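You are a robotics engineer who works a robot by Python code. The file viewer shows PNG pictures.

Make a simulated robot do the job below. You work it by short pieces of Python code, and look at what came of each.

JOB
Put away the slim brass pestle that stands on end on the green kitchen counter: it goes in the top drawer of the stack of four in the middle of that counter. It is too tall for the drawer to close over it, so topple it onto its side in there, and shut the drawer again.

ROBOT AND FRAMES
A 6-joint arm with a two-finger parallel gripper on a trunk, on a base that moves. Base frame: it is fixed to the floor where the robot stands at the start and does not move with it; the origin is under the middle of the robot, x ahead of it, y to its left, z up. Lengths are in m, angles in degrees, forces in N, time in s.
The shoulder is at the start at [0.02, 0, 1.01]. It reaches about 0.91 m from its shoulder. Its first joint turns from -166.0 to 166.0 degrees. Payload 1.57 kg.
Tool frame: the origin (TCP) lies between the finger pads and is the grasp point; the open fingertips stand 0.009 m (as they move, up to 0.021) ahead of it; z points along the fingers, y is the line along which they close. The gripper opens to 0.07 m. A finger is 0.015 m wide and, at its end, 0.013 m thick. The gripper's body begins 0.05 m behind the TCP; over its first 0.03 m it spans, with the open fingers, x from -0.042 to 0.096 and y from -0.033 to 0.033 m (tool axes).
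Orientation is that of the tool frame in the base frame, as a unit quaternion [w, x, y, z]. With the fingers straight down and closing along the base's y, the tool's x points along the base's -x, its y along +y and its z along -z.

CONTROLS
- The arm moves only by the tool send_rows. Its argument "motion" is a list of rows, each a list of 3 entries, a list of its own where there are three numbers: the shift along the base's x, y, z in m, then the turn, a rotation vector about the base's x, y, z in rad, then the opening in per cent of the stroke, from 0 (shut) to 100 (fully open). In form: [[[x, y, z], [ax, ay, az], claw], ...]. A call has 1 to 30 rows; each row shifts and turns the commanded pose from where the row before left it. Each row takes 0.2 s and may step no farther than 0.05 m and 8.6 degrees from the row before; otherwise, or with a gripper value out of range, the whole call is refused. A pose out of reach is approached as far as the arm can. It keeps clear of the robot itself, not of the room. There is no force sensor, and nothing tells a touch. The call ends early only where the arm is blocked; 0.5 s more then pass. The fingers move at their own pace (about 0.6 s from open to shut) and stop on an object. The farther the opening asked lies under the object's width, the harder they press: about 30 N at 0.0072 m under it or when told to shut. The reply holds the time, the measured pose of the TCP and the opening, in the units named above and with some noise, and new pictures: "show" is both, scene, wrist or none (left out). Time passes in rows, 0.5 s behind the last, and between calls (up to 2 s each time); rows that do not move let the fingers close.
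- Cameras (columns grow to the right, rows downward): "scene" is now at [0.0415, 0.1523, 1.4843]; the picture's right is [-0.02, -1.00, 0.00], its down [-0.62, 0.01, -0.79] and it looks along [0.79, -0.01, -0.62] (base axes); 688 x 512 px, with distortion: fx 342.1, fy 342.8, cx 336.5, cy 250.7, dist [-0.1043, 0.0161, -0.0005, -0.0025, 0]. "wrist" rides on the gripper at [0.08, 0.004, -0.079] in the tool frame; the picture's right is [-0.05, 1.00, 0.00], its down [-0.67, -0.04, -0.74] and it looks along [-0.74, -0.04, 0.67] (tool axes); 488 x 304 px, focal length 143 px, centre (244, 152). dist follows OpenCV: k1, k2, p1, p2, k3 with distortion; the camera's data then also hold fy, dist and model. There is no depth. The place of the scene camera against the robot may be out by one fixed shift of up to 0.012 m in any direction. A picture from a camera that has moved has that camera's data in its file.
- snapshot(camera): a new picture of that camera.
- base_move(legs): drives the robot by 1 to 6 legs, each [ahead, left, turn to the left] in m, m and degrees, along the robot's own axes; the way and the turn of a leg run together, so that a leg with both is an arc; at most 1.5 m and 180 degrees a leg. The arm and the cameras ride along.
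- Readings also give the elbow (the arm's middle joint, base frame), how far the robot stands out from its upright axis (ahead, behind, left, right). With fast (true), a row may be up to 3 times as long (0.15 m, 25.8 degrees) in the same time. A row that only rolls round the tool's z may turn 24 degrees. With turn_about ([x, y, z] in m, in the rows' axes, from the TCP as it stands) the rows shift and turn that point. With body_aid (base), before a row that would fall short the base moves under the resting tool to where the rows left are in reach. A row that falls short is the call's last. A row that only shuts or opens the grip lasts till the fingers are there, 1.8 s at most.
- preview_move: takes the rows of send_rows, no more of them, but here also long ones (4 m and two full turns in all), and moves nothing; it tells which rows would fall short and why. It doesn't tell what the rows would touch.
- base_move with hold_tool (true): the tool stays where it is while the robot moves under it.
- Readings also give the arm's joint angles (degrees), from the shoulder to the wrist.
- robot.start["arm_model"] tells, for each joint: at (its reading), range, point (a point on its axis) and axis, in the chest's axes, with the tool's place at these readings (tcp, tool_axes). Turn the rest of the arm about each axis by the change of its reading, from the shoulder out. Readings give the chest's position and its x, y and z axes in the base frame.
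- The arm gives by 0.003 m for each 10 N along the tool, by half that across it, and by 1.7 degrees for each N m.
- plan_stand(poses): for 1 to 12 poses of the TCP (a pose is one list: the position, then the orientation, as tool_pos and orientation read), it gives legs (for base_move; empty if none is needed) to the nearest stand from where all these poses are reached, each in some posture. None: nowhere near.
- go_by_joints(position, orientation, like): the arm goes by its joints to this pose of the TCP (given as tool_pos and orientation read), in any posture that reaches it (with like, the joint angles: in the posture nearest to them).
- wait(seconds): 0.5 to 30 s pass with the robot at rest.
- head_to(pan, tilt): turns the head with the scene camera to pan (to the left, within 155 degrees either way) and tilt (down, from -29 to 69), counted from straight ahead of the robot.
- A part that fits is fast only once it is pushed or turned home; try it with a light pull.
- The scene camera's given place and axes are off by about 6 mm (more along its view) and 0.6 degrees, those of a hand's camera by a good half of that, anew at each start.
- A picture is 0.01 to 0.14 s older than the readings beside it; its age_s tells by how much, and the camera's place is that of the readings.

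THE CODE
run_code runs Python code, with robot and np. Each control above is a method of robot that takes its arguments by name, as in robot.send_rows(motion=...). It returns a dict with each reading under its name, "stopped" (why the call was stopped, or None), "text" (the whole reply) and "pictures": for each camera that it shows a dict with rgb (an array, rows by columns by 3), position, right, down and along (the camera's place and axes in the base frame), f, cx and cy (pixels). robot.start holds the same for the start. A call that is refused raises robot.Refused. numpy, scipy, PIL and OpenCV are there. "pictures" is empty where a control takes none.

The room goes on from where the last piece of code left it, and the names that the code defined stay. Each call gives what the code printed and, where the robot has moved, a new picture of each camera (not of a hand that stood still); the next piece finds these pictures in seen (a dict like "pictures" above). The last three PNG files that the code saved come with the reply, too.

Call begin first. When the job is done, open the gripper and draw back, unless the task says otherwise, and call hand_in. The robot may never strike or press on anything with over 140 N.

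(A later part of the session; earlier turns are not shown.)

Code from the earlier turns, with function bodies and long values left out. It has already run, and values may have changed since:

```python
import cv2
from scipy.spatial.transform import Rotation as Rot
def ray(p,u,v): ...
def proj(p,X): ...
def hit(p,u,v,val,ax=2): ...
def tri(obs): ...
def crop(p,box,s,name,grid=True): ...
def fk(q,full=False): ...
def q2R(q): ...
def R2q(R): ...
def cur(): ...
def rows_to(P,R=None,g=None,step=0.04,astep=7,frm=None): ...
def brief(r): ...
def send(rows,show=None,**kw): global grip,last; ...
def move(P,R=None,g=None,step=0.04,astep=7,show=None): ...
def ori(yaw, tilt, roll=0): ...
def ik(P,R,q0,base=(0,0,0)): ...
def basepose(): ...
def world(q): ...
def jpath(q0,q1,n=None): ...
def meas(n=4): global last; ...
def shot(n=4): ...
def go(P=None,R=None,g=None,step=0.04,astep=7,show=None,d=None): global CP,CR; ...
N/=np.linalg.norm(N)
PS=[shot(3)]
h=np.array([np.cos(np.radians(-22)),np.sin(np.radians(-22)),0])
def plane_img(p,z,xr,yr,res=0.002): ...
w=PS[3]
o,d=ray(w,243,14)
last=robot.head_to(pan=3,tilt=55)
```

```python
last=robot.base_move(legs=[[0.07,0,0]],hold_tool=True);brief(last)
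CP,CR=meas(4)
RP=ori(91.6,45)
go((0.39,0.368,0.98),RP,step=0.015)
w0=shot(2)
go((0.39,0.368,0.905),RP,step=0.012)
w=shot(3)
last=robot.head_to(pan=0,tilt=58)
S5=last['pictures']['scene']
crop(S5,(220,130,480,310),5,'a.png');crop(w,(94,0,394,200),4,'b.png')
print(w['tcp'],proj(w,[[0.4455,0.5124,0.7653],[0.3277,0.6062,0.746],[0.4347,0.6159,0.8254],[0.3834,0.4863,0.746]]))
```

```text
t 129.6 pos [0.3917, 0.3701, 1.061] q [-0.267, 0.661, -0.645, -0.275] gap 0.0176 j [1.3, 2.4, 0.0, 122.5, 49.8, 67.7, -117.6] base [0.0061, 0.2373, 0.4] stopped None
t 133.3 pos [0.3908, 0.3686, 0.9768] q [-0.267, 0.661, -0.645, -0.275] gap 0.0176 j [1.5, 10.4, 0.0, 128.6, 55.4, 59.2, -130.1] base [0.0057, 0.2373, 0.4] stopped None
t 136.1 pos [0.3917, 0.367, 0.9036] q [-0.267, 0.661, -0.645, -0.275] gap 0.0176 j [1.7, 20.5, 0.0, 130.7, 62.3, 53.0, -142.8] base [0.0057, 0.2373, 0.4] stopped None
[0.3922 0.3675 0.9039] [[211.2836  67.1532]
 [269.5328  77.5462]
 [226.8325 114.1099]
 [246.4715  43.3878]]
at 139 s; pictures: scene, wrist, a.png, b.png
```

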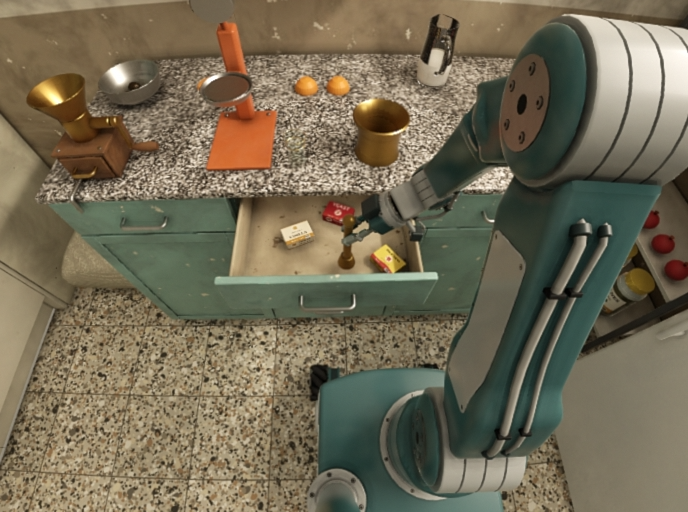

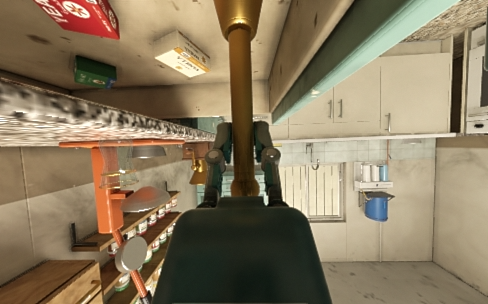

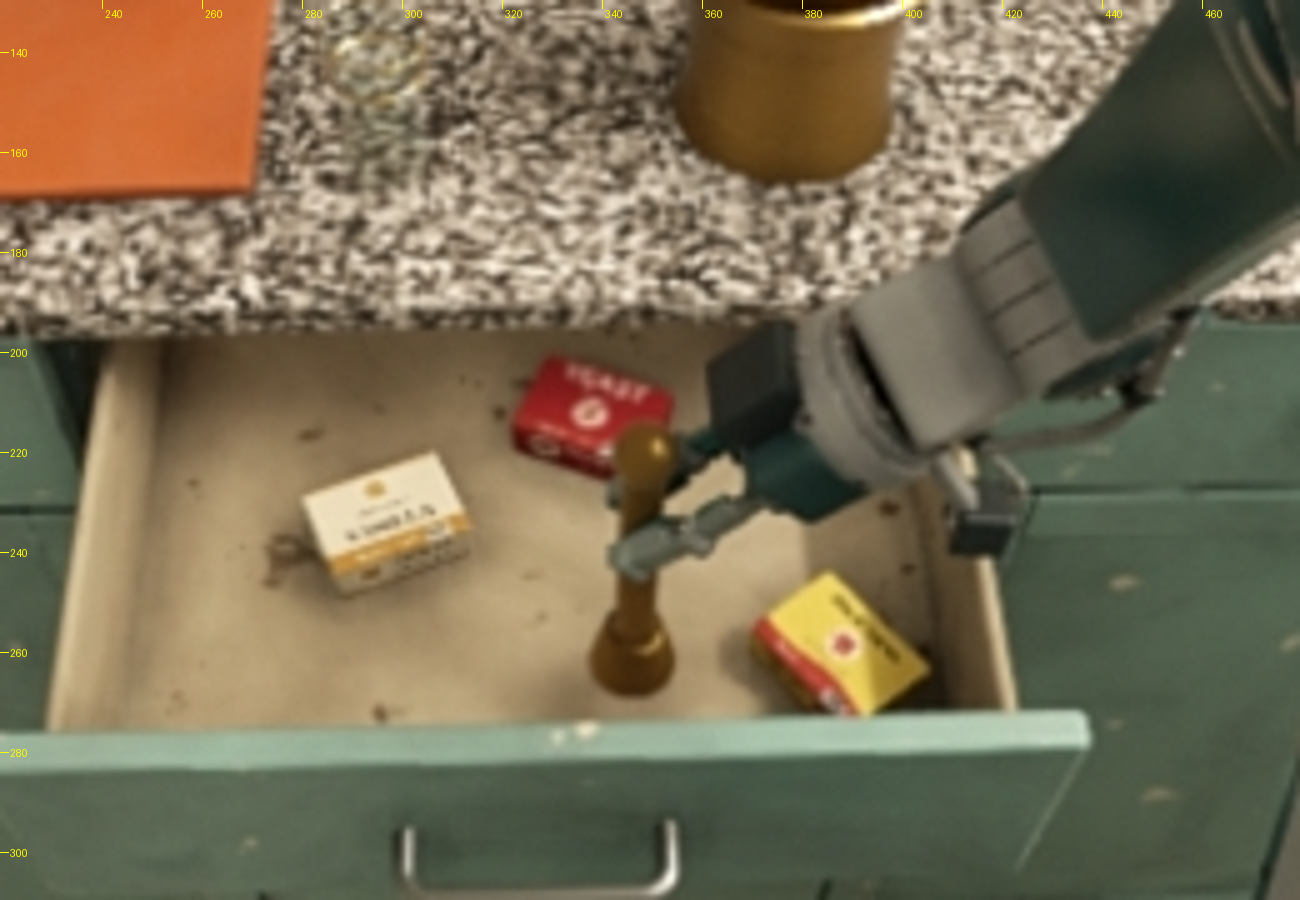

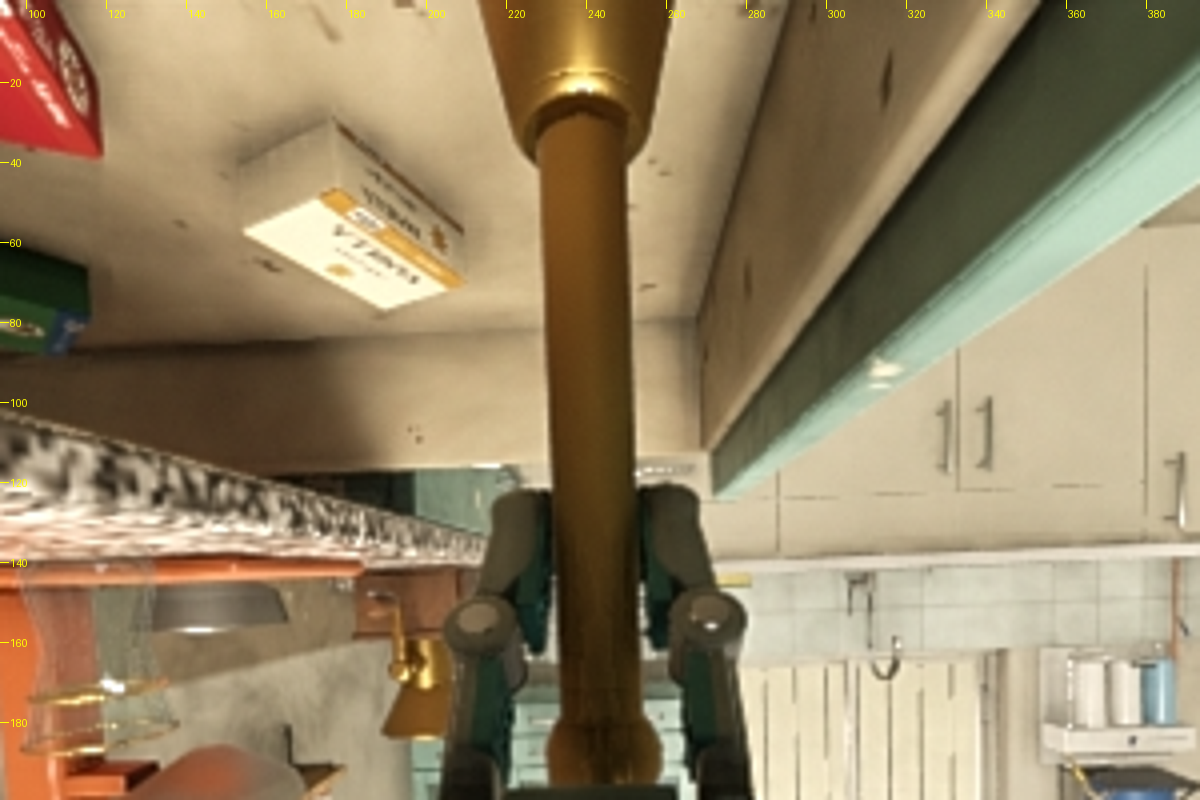

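```python
def shift(a,b,box,m=12):
    g=lambda p:cv2.resize(cv2.cvtColor(p['rgb'],cv2.COLOR_RGB2GRAY).astype(np.float32),None,fx=4,fy=4,interpolation=cv2.INTER_CUBIC)
    A,B=g(a),g(b);x0,y0,x1,y1=[4*v for v in box];M=4*m
    ya=max(0,y0-M)
    r=cv2.matchTemplate(B[ya:y1+M,x0-M:x1+M],A[y0:y1,x0:x1],cv2.TM_CCOEFF_NORMED);_,s,_,l=cv2.minMaxLoc(r)
    return ((l[0]-M)/4,(l[1]+ya-y0)/4,round(s,2))
go((0.388,0.368,0.876),step=0.008)
T=[shot(2)]
for i in range(5):
    go(d=(0,0,-0.002));T.append(shot(1))
    print('  cmd z',round(CP[2],4),'fk',world(last['joint angles'])[0],'box',shift(T[-2],T[-1],(150,45,212,92)),'pestle',shift(T[0],T[-1],(222,10,256,40)))
crop(T[-1],(94,0,394,200),4,'b.png')
```

```text
t 139.9 pos [0.3887, 0.3653, 0.8761] q [-0.267, 0.661, -0.645, -0.275] gap 0.0176 j [1.8, 24.5, 0.0, 131.4, 65.6, 50.9, -148.3] base [0.0057, 0.2373, 0.4] stopped None
t 141.9 pos [0.3885, 0.3675, 0.8716] q [-0.266, 0.661, -0.645, -0.275] gap 0.0176 j [1.7, 25.0, 0.0, 131.5, 66.0, 50.7, -148.9] base [0.0057, 0.2373, 0.4] stopped None
  cmd z 0.874 fk [0.3885 0.3676 0.8733] box (0.0, 2.0, 0.99) pestle (0.0, 0.0, 1.0)
t 142.9 pos [0.3881, 0.3671, 0.8694] q [-0.267, 0.661, -0.645, -0.275] gap 0.0176 j [1.8, 25.4, 0.0, 131.6, 66.3, 50.5, -149.4] base [0.0057, 0.2373, 0.4] stopped None
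  cmd z 0.872 fk [0.3883 0.3669 0.871 ] box (0.0, 1.5, 0.99) pestle (0.0, 0.0, 1.0)
t 143.9 pos [0.3889, 0.3665, 0.8667] q [-0.266, 0.662, -0.645, -0.275] gap 0.0176 j [1.8, 25.7, 0.0, 131.6, 66.6, 50.4, -149.8] base [0.0057, 0.2373, 0.4] stopped None
  cmd z 0.87 fk [0.3881 0.367  0.8685] box (0.0, 1.5, 0.99) pestle (0.0, 0.0, 1.0)
t 145.0 pos [0.388, 0.3681, 0.8656] q [-0.267, 0.661, -0.645, -0.275] gap 0.0176 j [1.6, 26.0, 0.0, 131.6, 67.0, 50.2, -150.2] base [0.0057, 0.2373, 0.4] stopped None
  cmd z 0.868 fk [0.3882 0.3683 0.8666] box (-0.5, 1.0, 0.99) pestle (0.0, 0.0, 1.0)
t 146.0 pos [0.3878, 0.368, 0.8653] q [-0.266, 0.661, -0.645, -0.276] gap 0.0176 j [1.6, 26.1, 0.0, 131.6, 67.1, 50.2, -150.4] base [0.0057, 0.2373, 0.4] stopped None
  cmd z 0.866 fk [0.388  0.3679 0.8664] box (0.0, 0.0, 1.0) pestle (0.0, 0.0, 1.0)
at 146 s; pictures: scene, wrist, b.png
```

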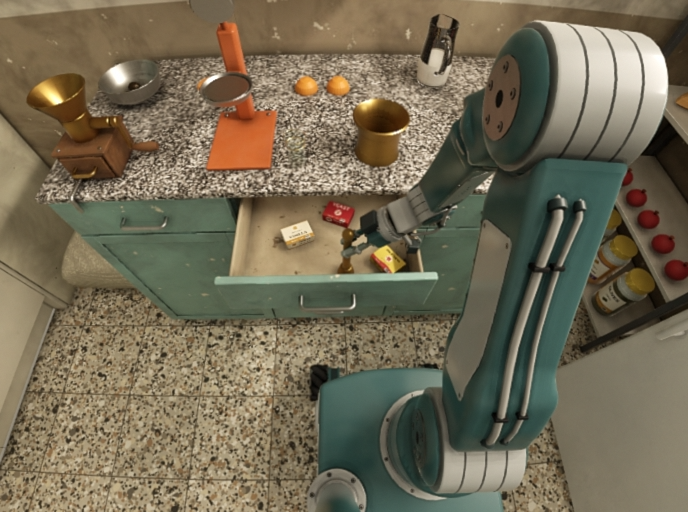

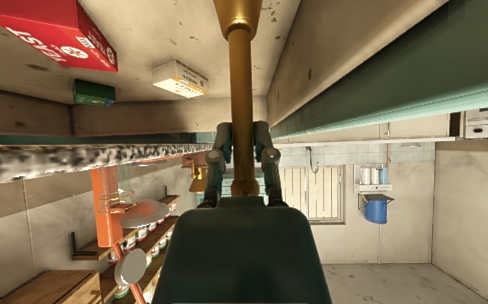

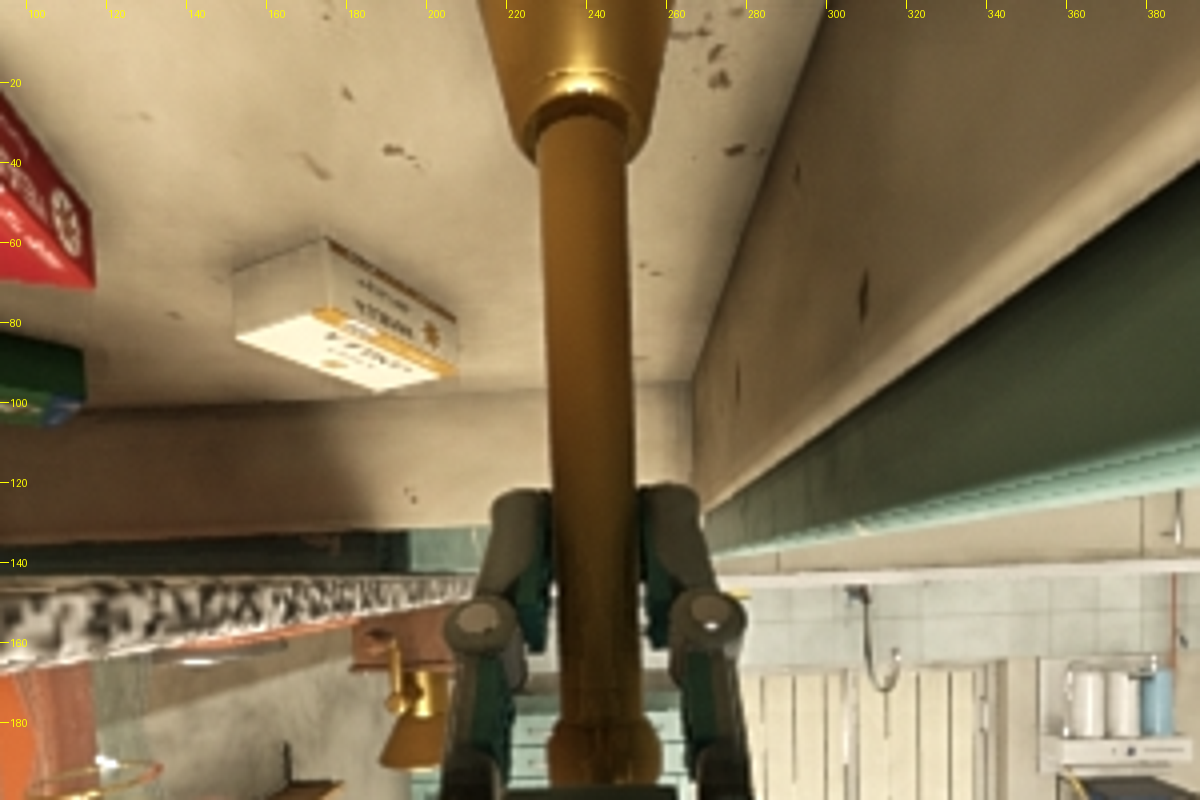

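```python
go(d=(0,0,-0.0015));T.append(shot(1))
s=shift(T[-2],T[-1],(150,45,212,92));print(s,world(last['joint angles'])[0])
if s[1]<0.8:
    go(d=(0,0,0.0015))
    send([[[0,0,0],[0,0,0],g] for g in (15,20,25,30,36,42,50,60,60)])
    w=shot(2);T.append(w);print(shift(T[0],w,(222,10,256,40)))
    crop(w,(94,0,394,200),4,'b.png')
```

```text
t 146.8 pos [0.3882, 0.3677, 0.8653] q [-0.266, 0.661, -0.645, -0.277] gap 0.0176 j [1.7, 26.3, 0.0, 131.4, 66.9, 50.5, -150.1] base [0.0057, 0.2373, 0.4] stopped None
(0.0, 0.0, 0.99) [0.3882 0.3681 0.866 ]
t 147.8 pos [0.389, 0.3681, 0.8658] q [-0.265, 0.661, -0.646, -0.276] gap 0.0176 j [1.5, 26.2, 0.0, 131.3, 66.9, 50.2, -149.9] base [0.0057, 0.2372, 0.4] stopped None
t 150.6 pos [0.3891, 0.3683, 0.8656] q [-0.267, 0.662, -0.646, -0.27] gap 0.0418 j [1.4, 26.0, 0.0, 131.5, 67.2, 49.7, -150.4] base [0.0057, 0.2373, 0.4] stopped None
(0.25, 0.25, 0.99)
at 152 s; pictures: scene, wrist, b.png
```

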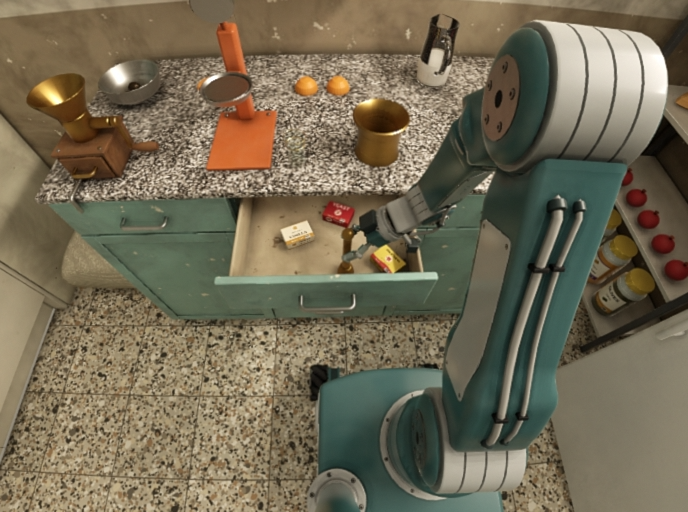

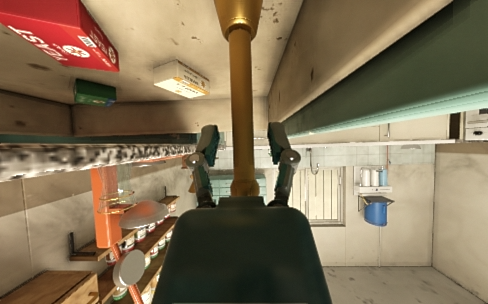

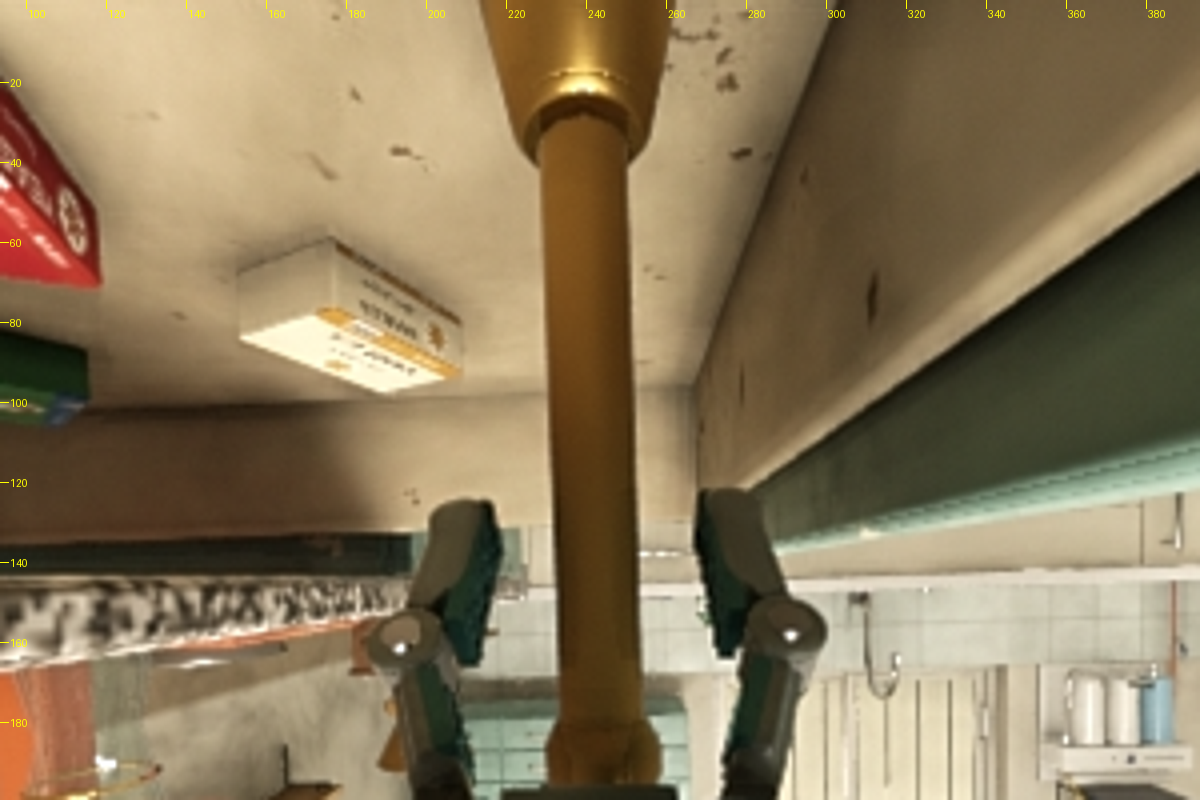

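```python
hy=np.array([np.cos(np.radians(91.6)),np.sin(np.radians(91.6)),0])
PL=CP.copy()
go(PL-0.02*hy+[0,0,0.006],step=0.006)
go(PL-0.045*hy+[0,0,0.016],step=0.008)
go(g=12);go(g=12)
w=shot(3);print(w['tcp'],CP)
crop(w,(144,0,344,200),5,'b.png')
crop(robot.snapshot(camera='scene')['pictures']['scene'],(220,160,480,310),5,'a.png')
```

```text
t 152.7 pos [0.3898, 0.3475, 0.8701] q [-0.267, 0.662, -0.646, -0.27] gap 0.0418 j [4.6, 25.3, 0.0, 131.3, 64.0, 51.3, -149.9] base [0.0057, 0.2372, 0.4] stopped None
t 154.0 pos [0.3895, 0.3226, 0.88] q [-0.267, 0.663, -0.645, -0.271] gap 0.0418 j [8.4, 24.1, 0.0, 130.6, 59.8, 53.5, -148.8] base [0.0057, 0.2373, 0.4] stopped None
t 154.8 pos [0.3896, 0.3227, 0.8805] q [-0.267, 0.662, -0.645, -0.273] gap 0.0081 j [8.5, 24.2, 0.0, 130.6, 59.8, 53.8, -148.8] base [0.0057, 0.2373, 0.4] stopped None
t 155.1 pos [0.3895, 0.3228, 0.8805] q [-0.267, 0.662, -0.645, -0.273] gap 0.0081 j [8.5, 24.2, 0.0, 130.6, 59.8, 53.8, -148.8] base [0.0057, 0.2373, 0.4] stopped None
[0.3895 0.3227 0.8805] [0.3893 0.323  0.882 ]
at 157 s; pictures: scene, wrist, b.png, a.png
```

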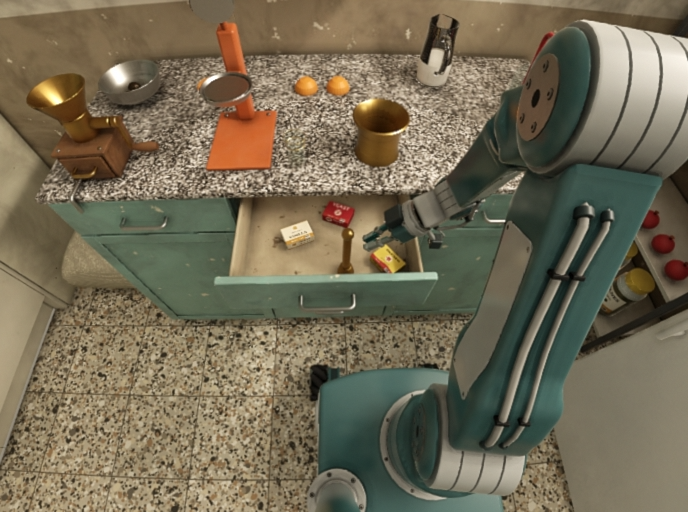

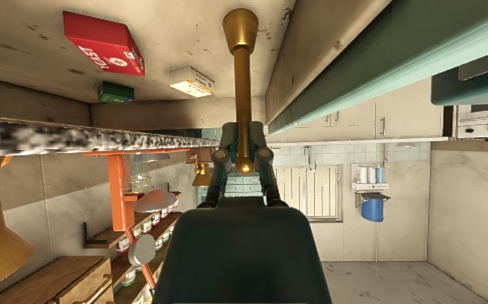

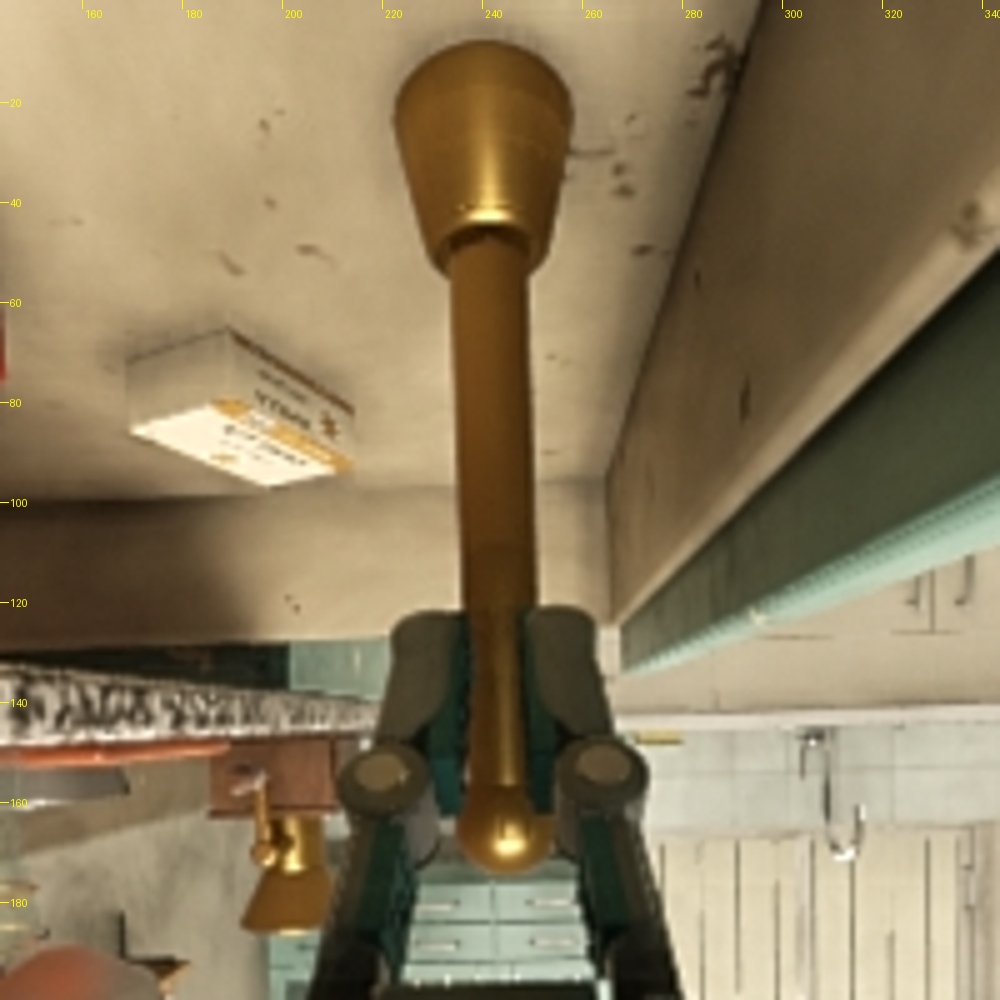

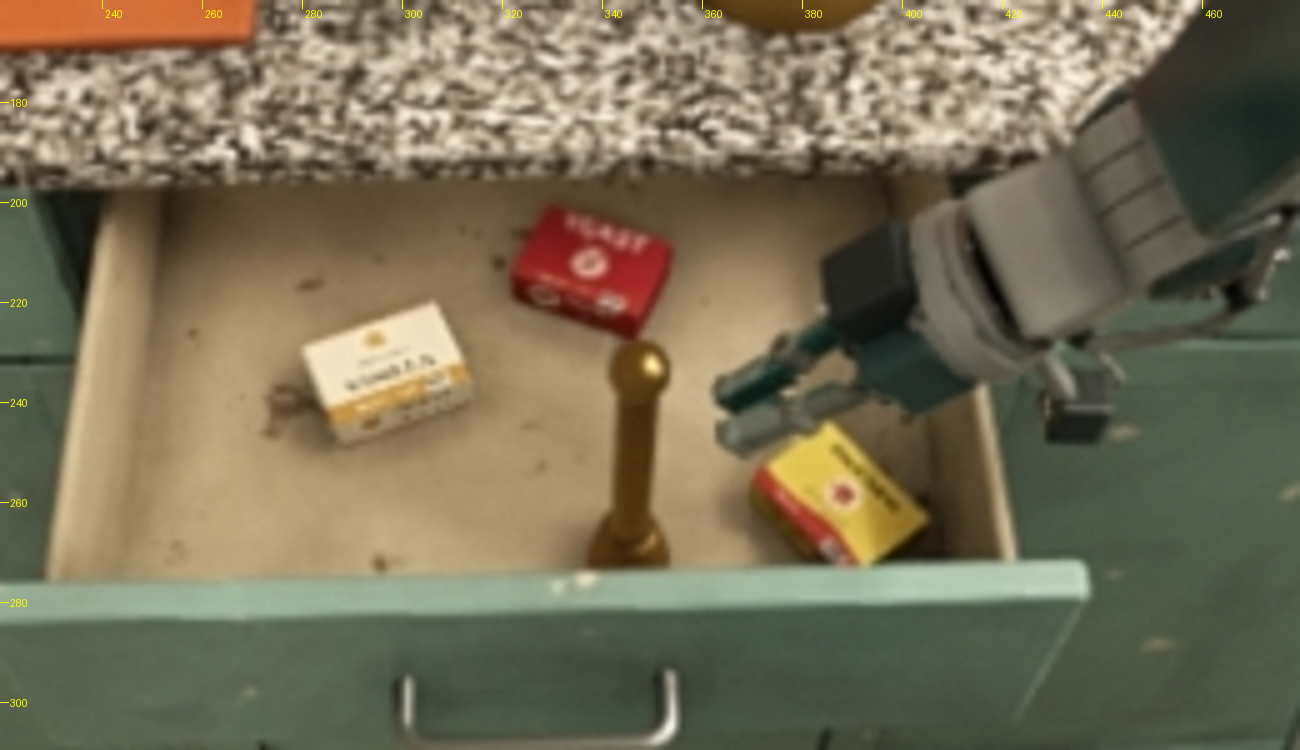

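```python
go(d=0.072*hy,step=0.005)
last=robot.wait(seconds=2)
w=shot(2)
crop(w,(94,0,394,200),4,'b.png')
crop(robot.snapshot(camera='scene')['pictures']['scene'],(220,160,480,310),5,'a.png')
```

```text
t 159.9 pos [0.3879, 0.3954, 0.8812] q [-0.267, 0.662, -0.645, -0.273] gap 0.0081 j [-2.9, 23.6, 0.0, 131.5, 68.6, 49.3, -146.5] base [0.0057, 0.2373, 0.4] stopped None
at 163 s; pictures: scene, wrist, b.png, a.png
```

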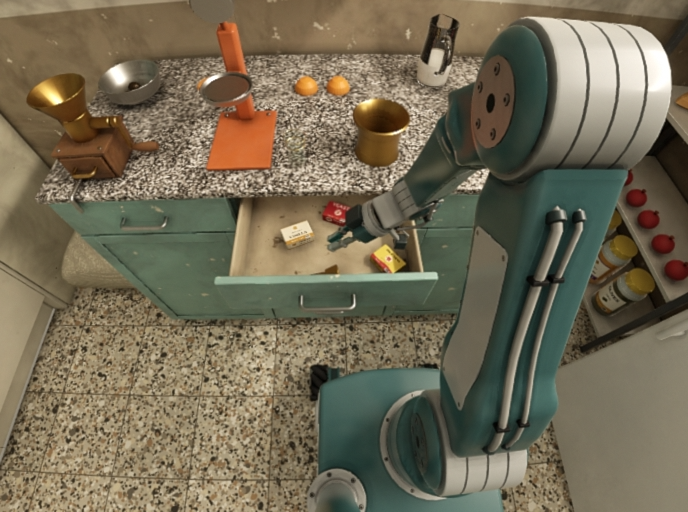

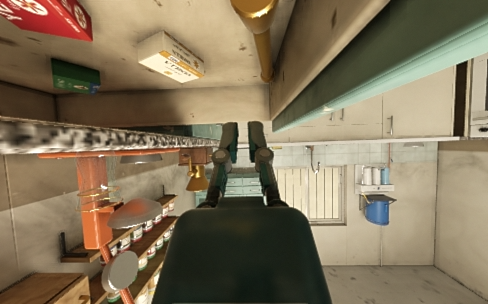

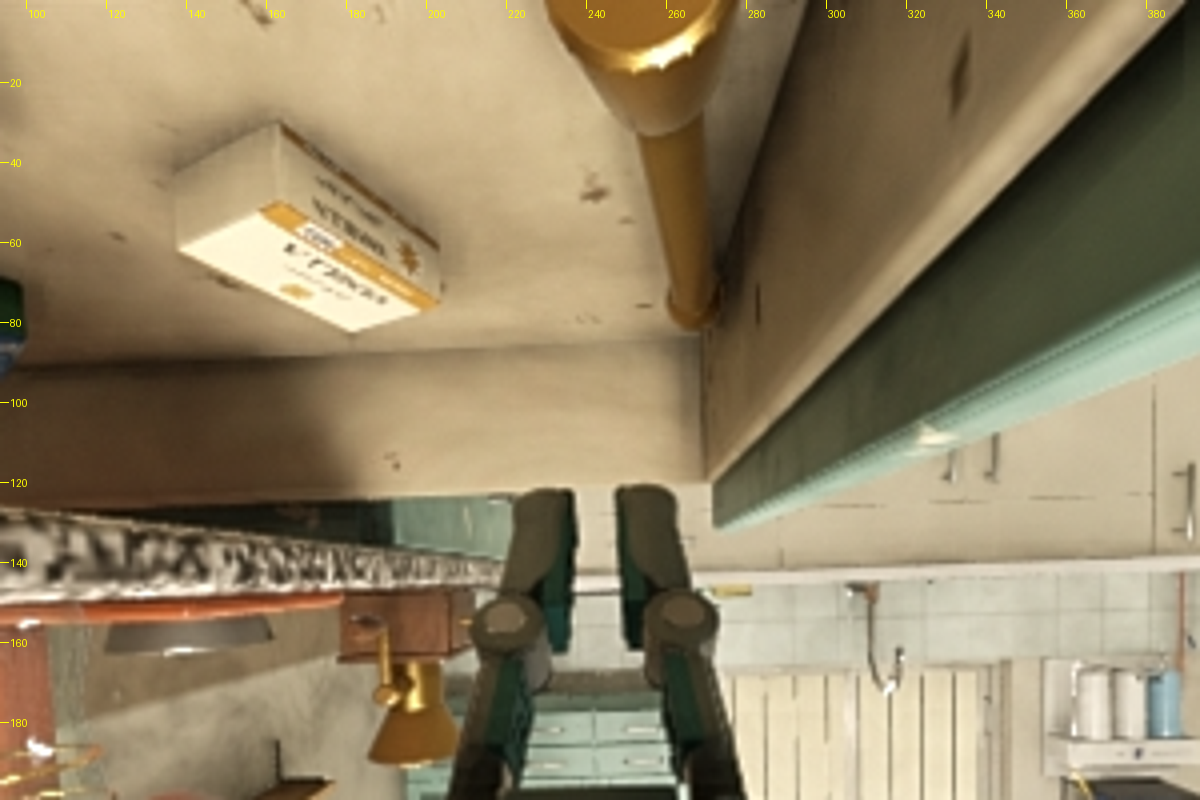

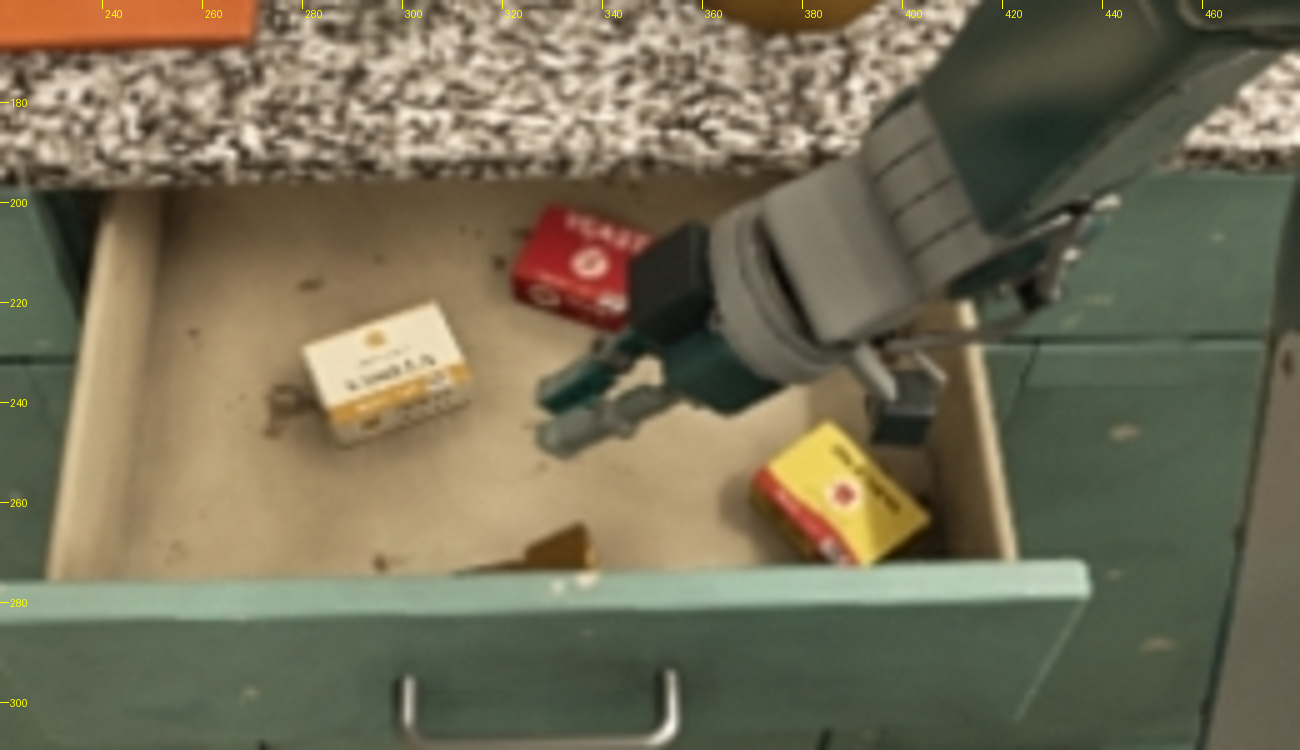

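```python
go((0.39,0.37,1.02),step=0.025)
go((0.39,0.37,1.05),ori(45,75),step=0.025,astep=5)
go((0.39,0.42,1.05),ori(0,90),step=0.025,astep=5)
b=last['robot x, y, heading']
last=robot.base_move(legs=[[-0.01-b[0],0.0-b[1],0]],hold_tool=True);brief(last)
CP,CR=meas(3)
go((0.42,0.42,0.95),Rot.from_euler('y',15,degrees=True).as_matrix()@ori(0,90),g=60)
w=shot(3);crop(w,(64,0,424,220),4,'a.png')
last=robot.head_to(pan=30,tilt=58)
print(proj(w,[[0.3646,0.2722,0.7739],[0.4476,0.2776,0.7734],[0.4455,0.5124,0.7653],[0.5397,0.389,0.7717]]))
```

```text
t 164.6 pos [0.3923, 0.3684, 1.0193] q [-0.267, 0.662, -0.645, -0.272] gap 0.0081 j [1.3, 6.2, 0.0, 125.8, 52.3, 63.0, -123.7] base [0.0056, 0.2373, 0.4] stopped None
t 167.2 pos [0.3921, 0.3704, 1.0492] q [0.121, -0.378, 0.917, 0.048] gap 0.0081 j [-15.9, -4.2, 0.0, 123.0, 9.4, 48.3, -34.1] base [0.0057, 0.2373, 0.4] stopped None
t 169.6 pos [0.3925, 0.421, 1.0489] q [0.001, 0.002, 1.0, -0.001] gap 0.0081 j [-25.9, 5.0, 0.0, 111.6, -0.2, 63.4, 26.5] base [0.0057, 0.2373, 0.4] stopped None
t 174.9 pos [0.3915, 0.4253, 1.0483] q [0.002, 0.001, 1.0, 0.0] gap 0.0081 j [-47.3, 29.0, 0.0, 77.8, -0.1, 73.2, 47.9] base [-0.0073, 0.0064, 0.6] stopped None
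t 177.6 pos [0.4204, 0.4174, 0.9515] q [-0.132, 0.001, 0.991, -0.001] gap 0.0418 j [-41.4, 42.2, 0.0, 72.5, 10.3, 76.7, 38.6] base [-0.0073, 0.0064, 0.6] stopped None
[[156.0758  65.8218]
 [175.2025 114.7212]
 [294.9987 106.6189]
 [235.573  151.4351]]
at 180 s; pictures: scene, wrist, a.png
```

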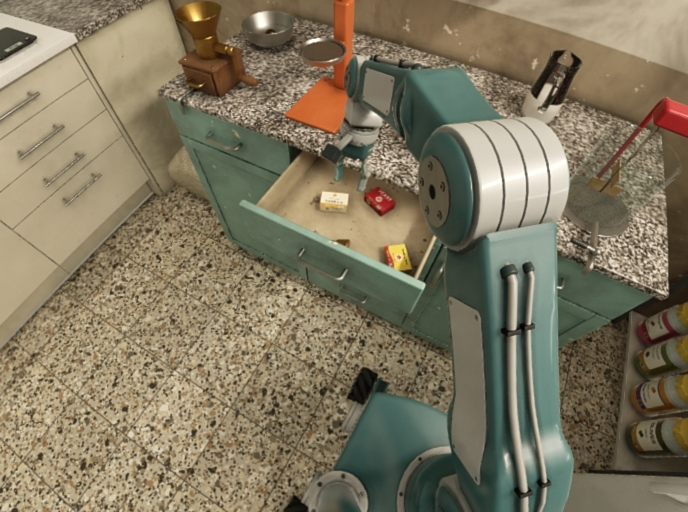

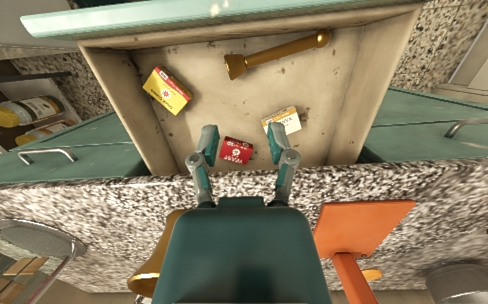

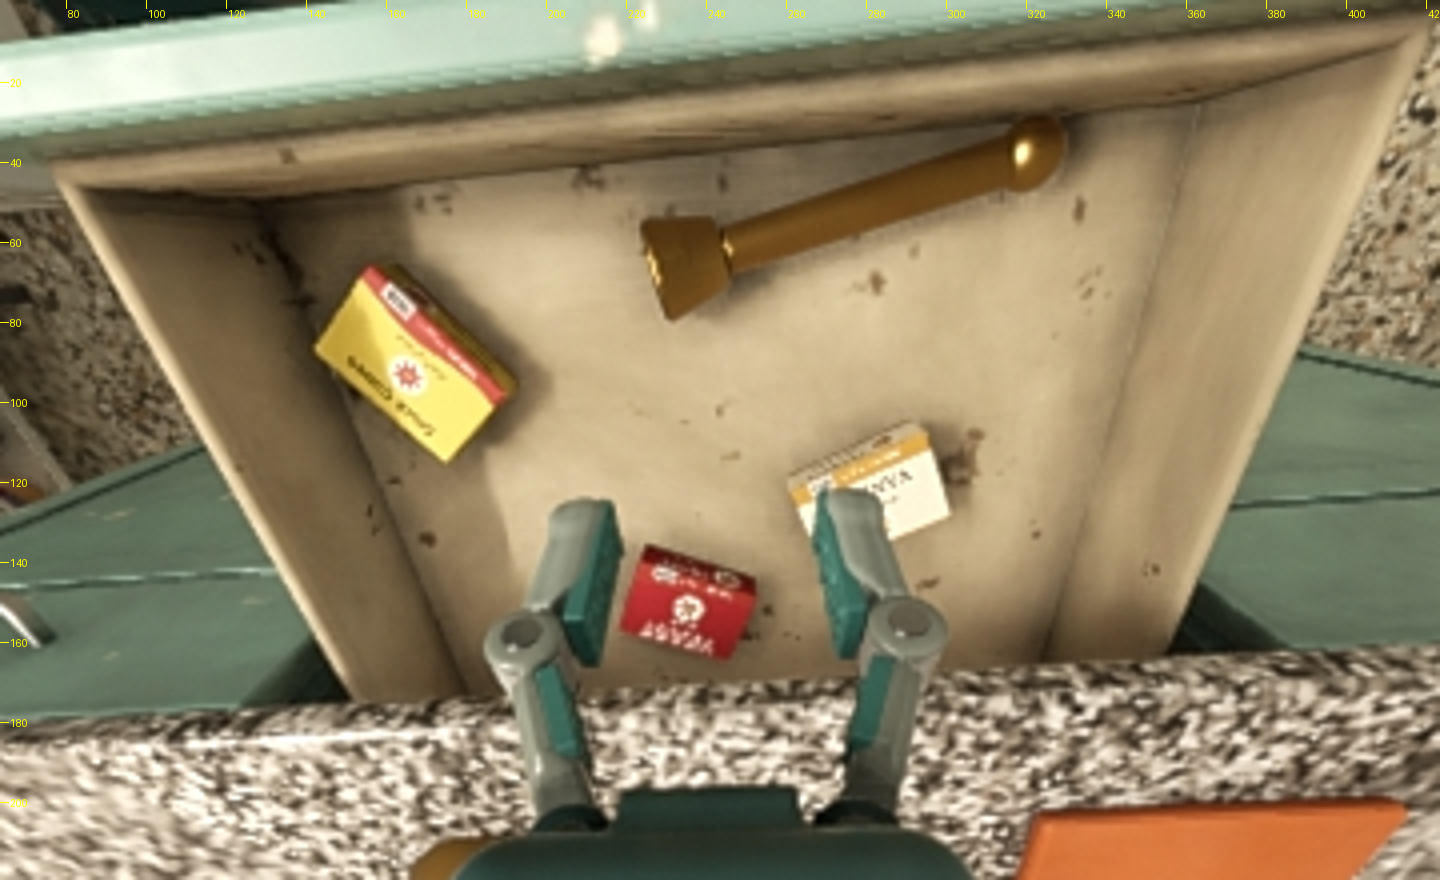

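```python
go((0.40,0.42,1.0),ori(0,90))
qa=last['joint angles']
qb,e=ik((0.205,0.43,0.985),ori(0,10,-90),[-89.7,29.4,0,119.5,-85,81.6,58.4],last['robot x, y, heading']);print(qb,e)
rows,ps=jpath(qa,qb);print(min(p[0][2] for p in ps))
send(rows);CP,CR=meas(4)
RH=ori(0.8,10,-90)
go((0.205,0.42,0.90),RH,step=0.025)
go((0.21,0.411,0.80),RH,step=0.02)
go((0.245,0.411,0.795),RH,step=0.012)
w=shot(4);print(w['tcp'])
print(proj(w,[np.array(p)-0.22*N for p in [[0.5288,0.3624,0.79],[0.5265,0.4743,0.79],[0.496,0.418,0.791]]]))
crop(w,(124,0,364,220),5,'a.png')
```

```text
t 181.4 pos [0.3983, 0.4199, 1.0015] q [-0.002, -0.001, 1.0, 0.001] gap 0.0418 j [-46.2, 31.2, 0.0, 81.9, 0.3, 66.9, 46.4] base [-0.0074, 0.0064, 0.6] stopped None
[-88.7  29.1   0.  120.4 -85.5  81.   59.1] 0.0
0.9595375841974264
t 186.3 pos [0.2099, 0.4323, 0.9838] q [0.456, -0.542, 0.542, -0.453] gap 0.0418 j [-88.5, 29.0, 0.0, 120.4, -85.9, 80.8, 59.3] base [-0.0073, 0.0064, 0.6] stopped None
t 189.5 pos [0.203, 0.4203, 0.8981] q [-0.458, 0.543, -0.535, 0.457] gap 0.0418 j [-89.1, 40.3, 0.0, 121.9, -88.0, 80.6, 71.8] base [-0.0073, 0.0065, 0.6] stopped None
t 191.1 pos [0.2112, 0.4106, 0.7987] q [-0.457, 0.543, -0.536, 0.457] gap 0.0418 j [-88.2, 55.7, 0.0, 117.5, -90.7, 80.3, 82.9] base [-0.0073, 0.0064, 0.6] stopped None
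t 192.3 pos [0.2442, 0.4089, 0.7931] q [-0.457, 0.544, -0.537, 0.455] gap 0.0418 j [-83.2, 56.3, 0.0, 117.0, -95.7, 79.6, 83.1] base [-0.0073, 0.0064, 0.6] stopped None
[0.2441 0.4088 0.7931]
[[231.3766  44.5134]
 [240.7164 143.8174]
 [240.8248 124.6718]]
at 194 s; pictures: scene, wrist, a.png
```

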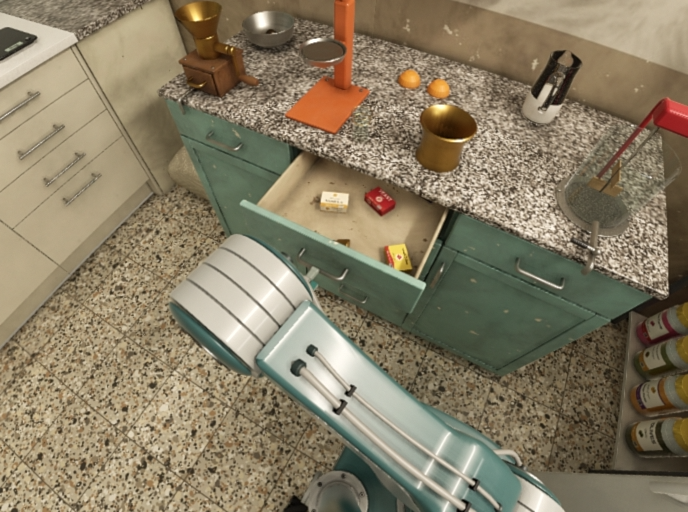

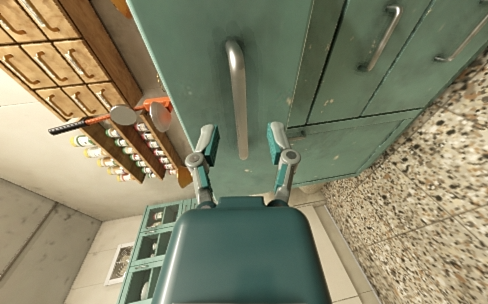

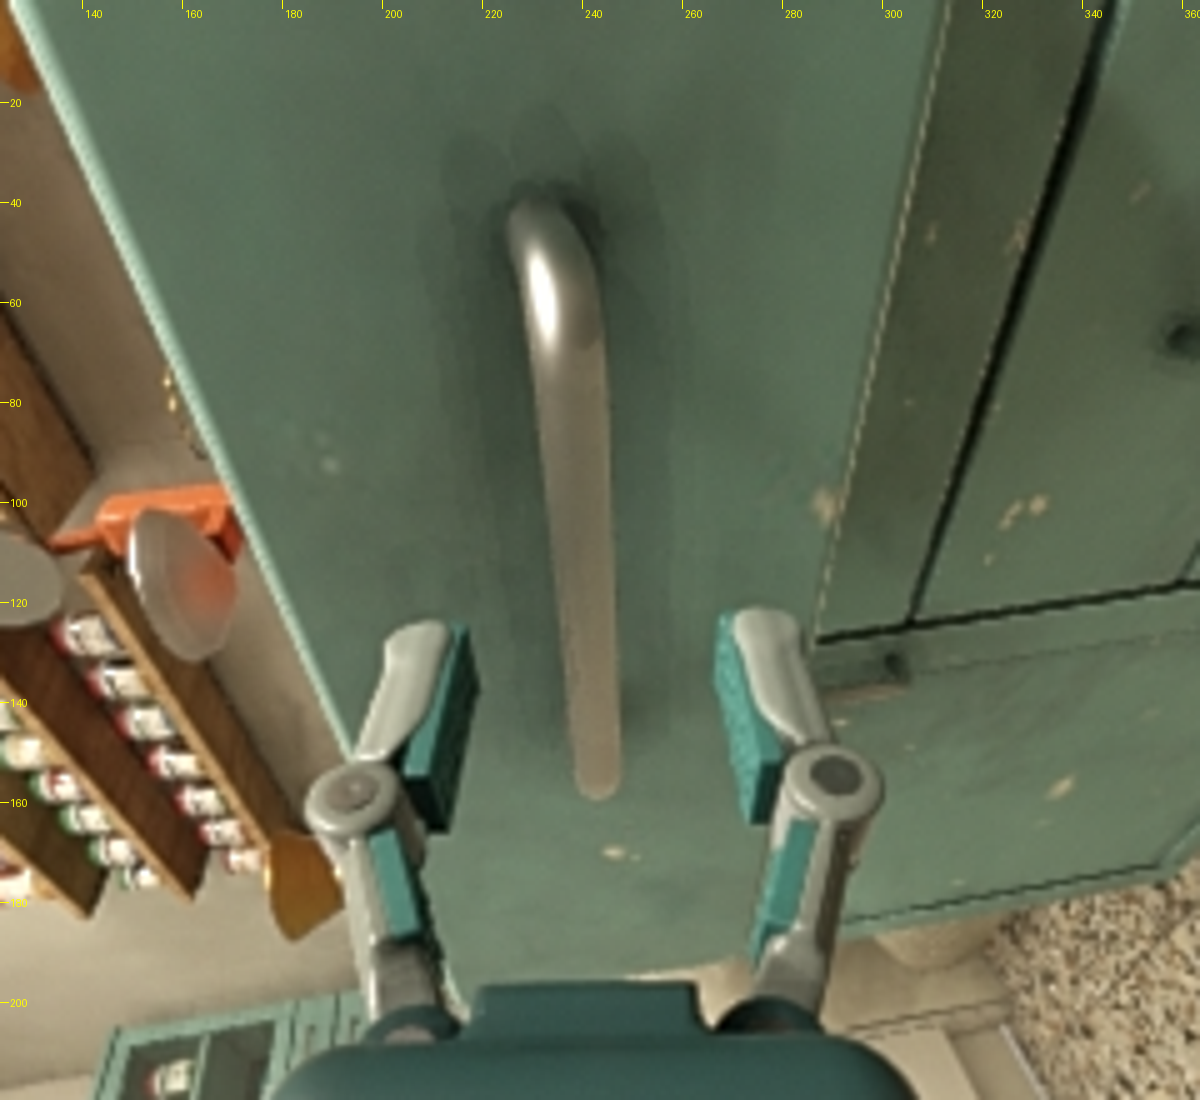

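```python
go((0.274,0.4118,0.792),step=0.01)
go(g=0);go(g=0)
HP=CP.copy()
n=58; v=np.minimum(1,np.minimum(np.arange(1,n+1),np.arange(n,0,-1))/7.0); v=v/v.sum()*0.21
half=29
r=send([[(s*N).tolist(),[0,0,0],0] for s in v]); CP=HP+0.21*N
C1=shot(3);print(C1['tcp'],world(last['joint angles'])[0],CP)
crop(C1,(94,0,424,230),4,'a.png')
```

```text
t 196.0 pos [0.274, 0.4114, 0.7895] q [-0.457, 0.544, -0.537, 0.455] gap 0.0418 j [-79.4, 57.1, 0.0, 115.6, -99.5, 79.1, 82.6] base [-0.0073, 0.0064, 0.6] stopped None
t 196.8 pos [0.2735, 0.4112, 0.7903] q [-0.457, 0.544, -0.536, 0.456] gap 0.0102 j [-79.3, 57.0, 0.0, 115.6, -99.4, 79.1, 82.5] base [-0.0073, 0.0063, 0.6] stopped None
t 197.1 pos [0.2735, 0.4112, 0.7903] q [-0.457, 0.544, -0.536, 0.456] gap 0.0102 j [-79.3, 57.0, 0.0, 115.6, -99.4, 79.1, 82.5] base [-0.0073, 0.0064, 0.6] stopped None
t 209.3 pos [0.4799, 0.4177, 0.7911] q [-0.456, 0.546, -0.536, 0.455] gap 0.0102 j [-55.1, 61.4, 0.0, 98.8, -120.5, 69.5, 72.6] base [-0.0073, 0.0064, 0.6] stopped None
[0.48   0.4177 0.7911] [0.4787 0.4163 0.7922] [0.4839 0.4177 0.792 ]
at 211 s; pictures: scene, wrist, a.png
```

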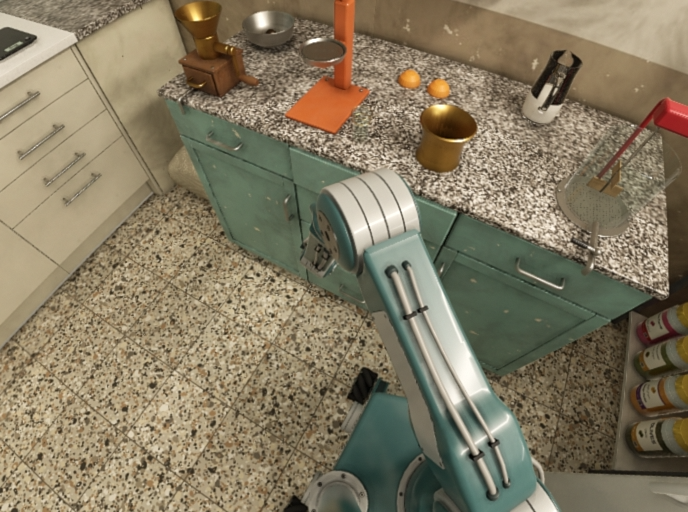

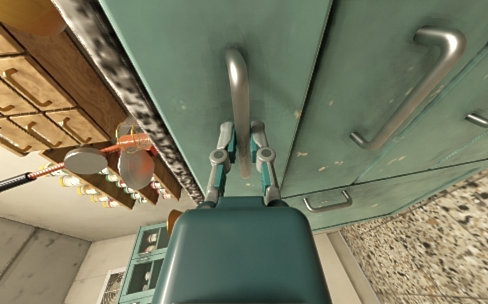

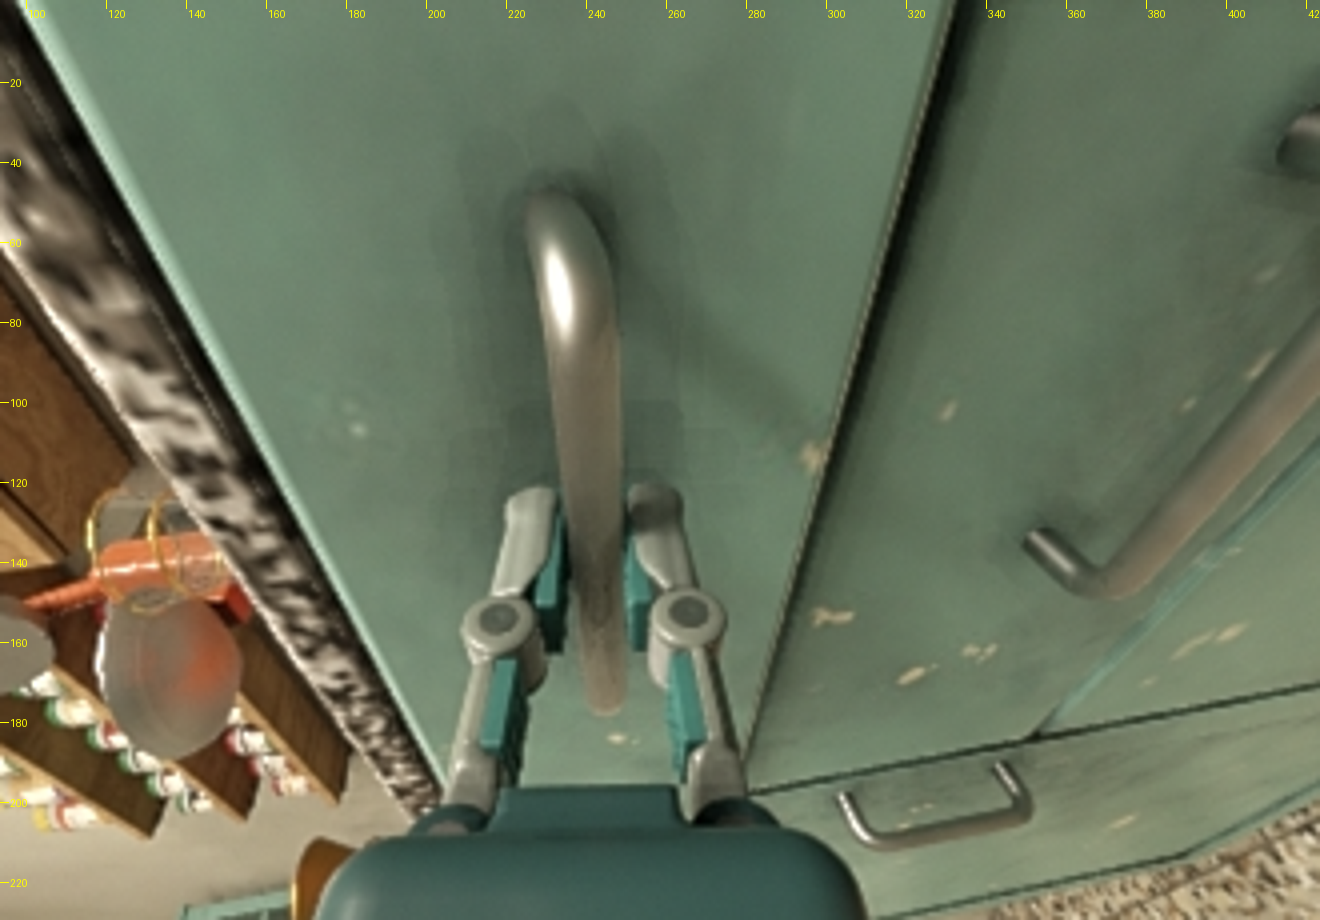

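```python
Cs=[C1]
for i in range(7):
    go(d=0.003*N,step=0.0015);Cs.append(shot(1))
    s=shift(Cs[-2],Cs[-1],(342,122,392,156),m=8);print('  ',CP[0].round(4),world(last['joint angles'])[0],s)
    if np.hypot(s[0],s[1])<1.0 and CP[0]>0.492: break
crop(Cs[-1],(124,0,364,220),4,'a.png')
```

```text
t 211.6 pos [0.4831, 0.4163, 0.791] q [-0.457, 0.545, -0.536, 0.455] gap 0.0102 j [-54.9, 61.6, 0.0, 98.4, -120.7, 69.3, 72.4] base [-0.0073, 0.0064, 0.6] stopped None
   0.4869 [0.481  0.4165 0.792 ] (2.0, 1.75, 0.97)
t 212.8 pos [0.4861, 0.4173, 0.7907] q [-0.458, 0.545, -0.536, 0.455] gap 0.0102 j [-54.6, 61.7, 0.0, 98.0, -120.9, 69.2, 72.2] base [-0.0073, 0.0064, 0.6] stopped None
   0.4899 [0.4843 0.4165 0.7924] (1.75, 1.5, 0.95)
t 214.1 pos [0.49, 0.4175, 0.7907] q [-0.458, 0.545, -0.536, 0.455] gap 0.0102 j [-54.3, 61.9, 0.0, 97.4, -121.1, 68.9, 72.0] base [-0.0073, 0.0064, 0.6] stopped None
   0.4929 [0.4889 0.4174 0.7936] (2.5, 2.25, 0.95)
t 215.1 pos [0.49, 0.4175, 0.7907] q [-0.456, 0.545, -0.536, 0.455] gap 0.0102 j [-54.2, 61.9, 0.0, 97.4, -121.1, 68.9, 72.0] base [-0.0074, 0.0064, 0.6] stopped None
   0.4959 [0.4895 0.4167 0.7935] (0.0, 0.0, 0.98)
at 216 s; pictures: scene, wrist, a.png
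```

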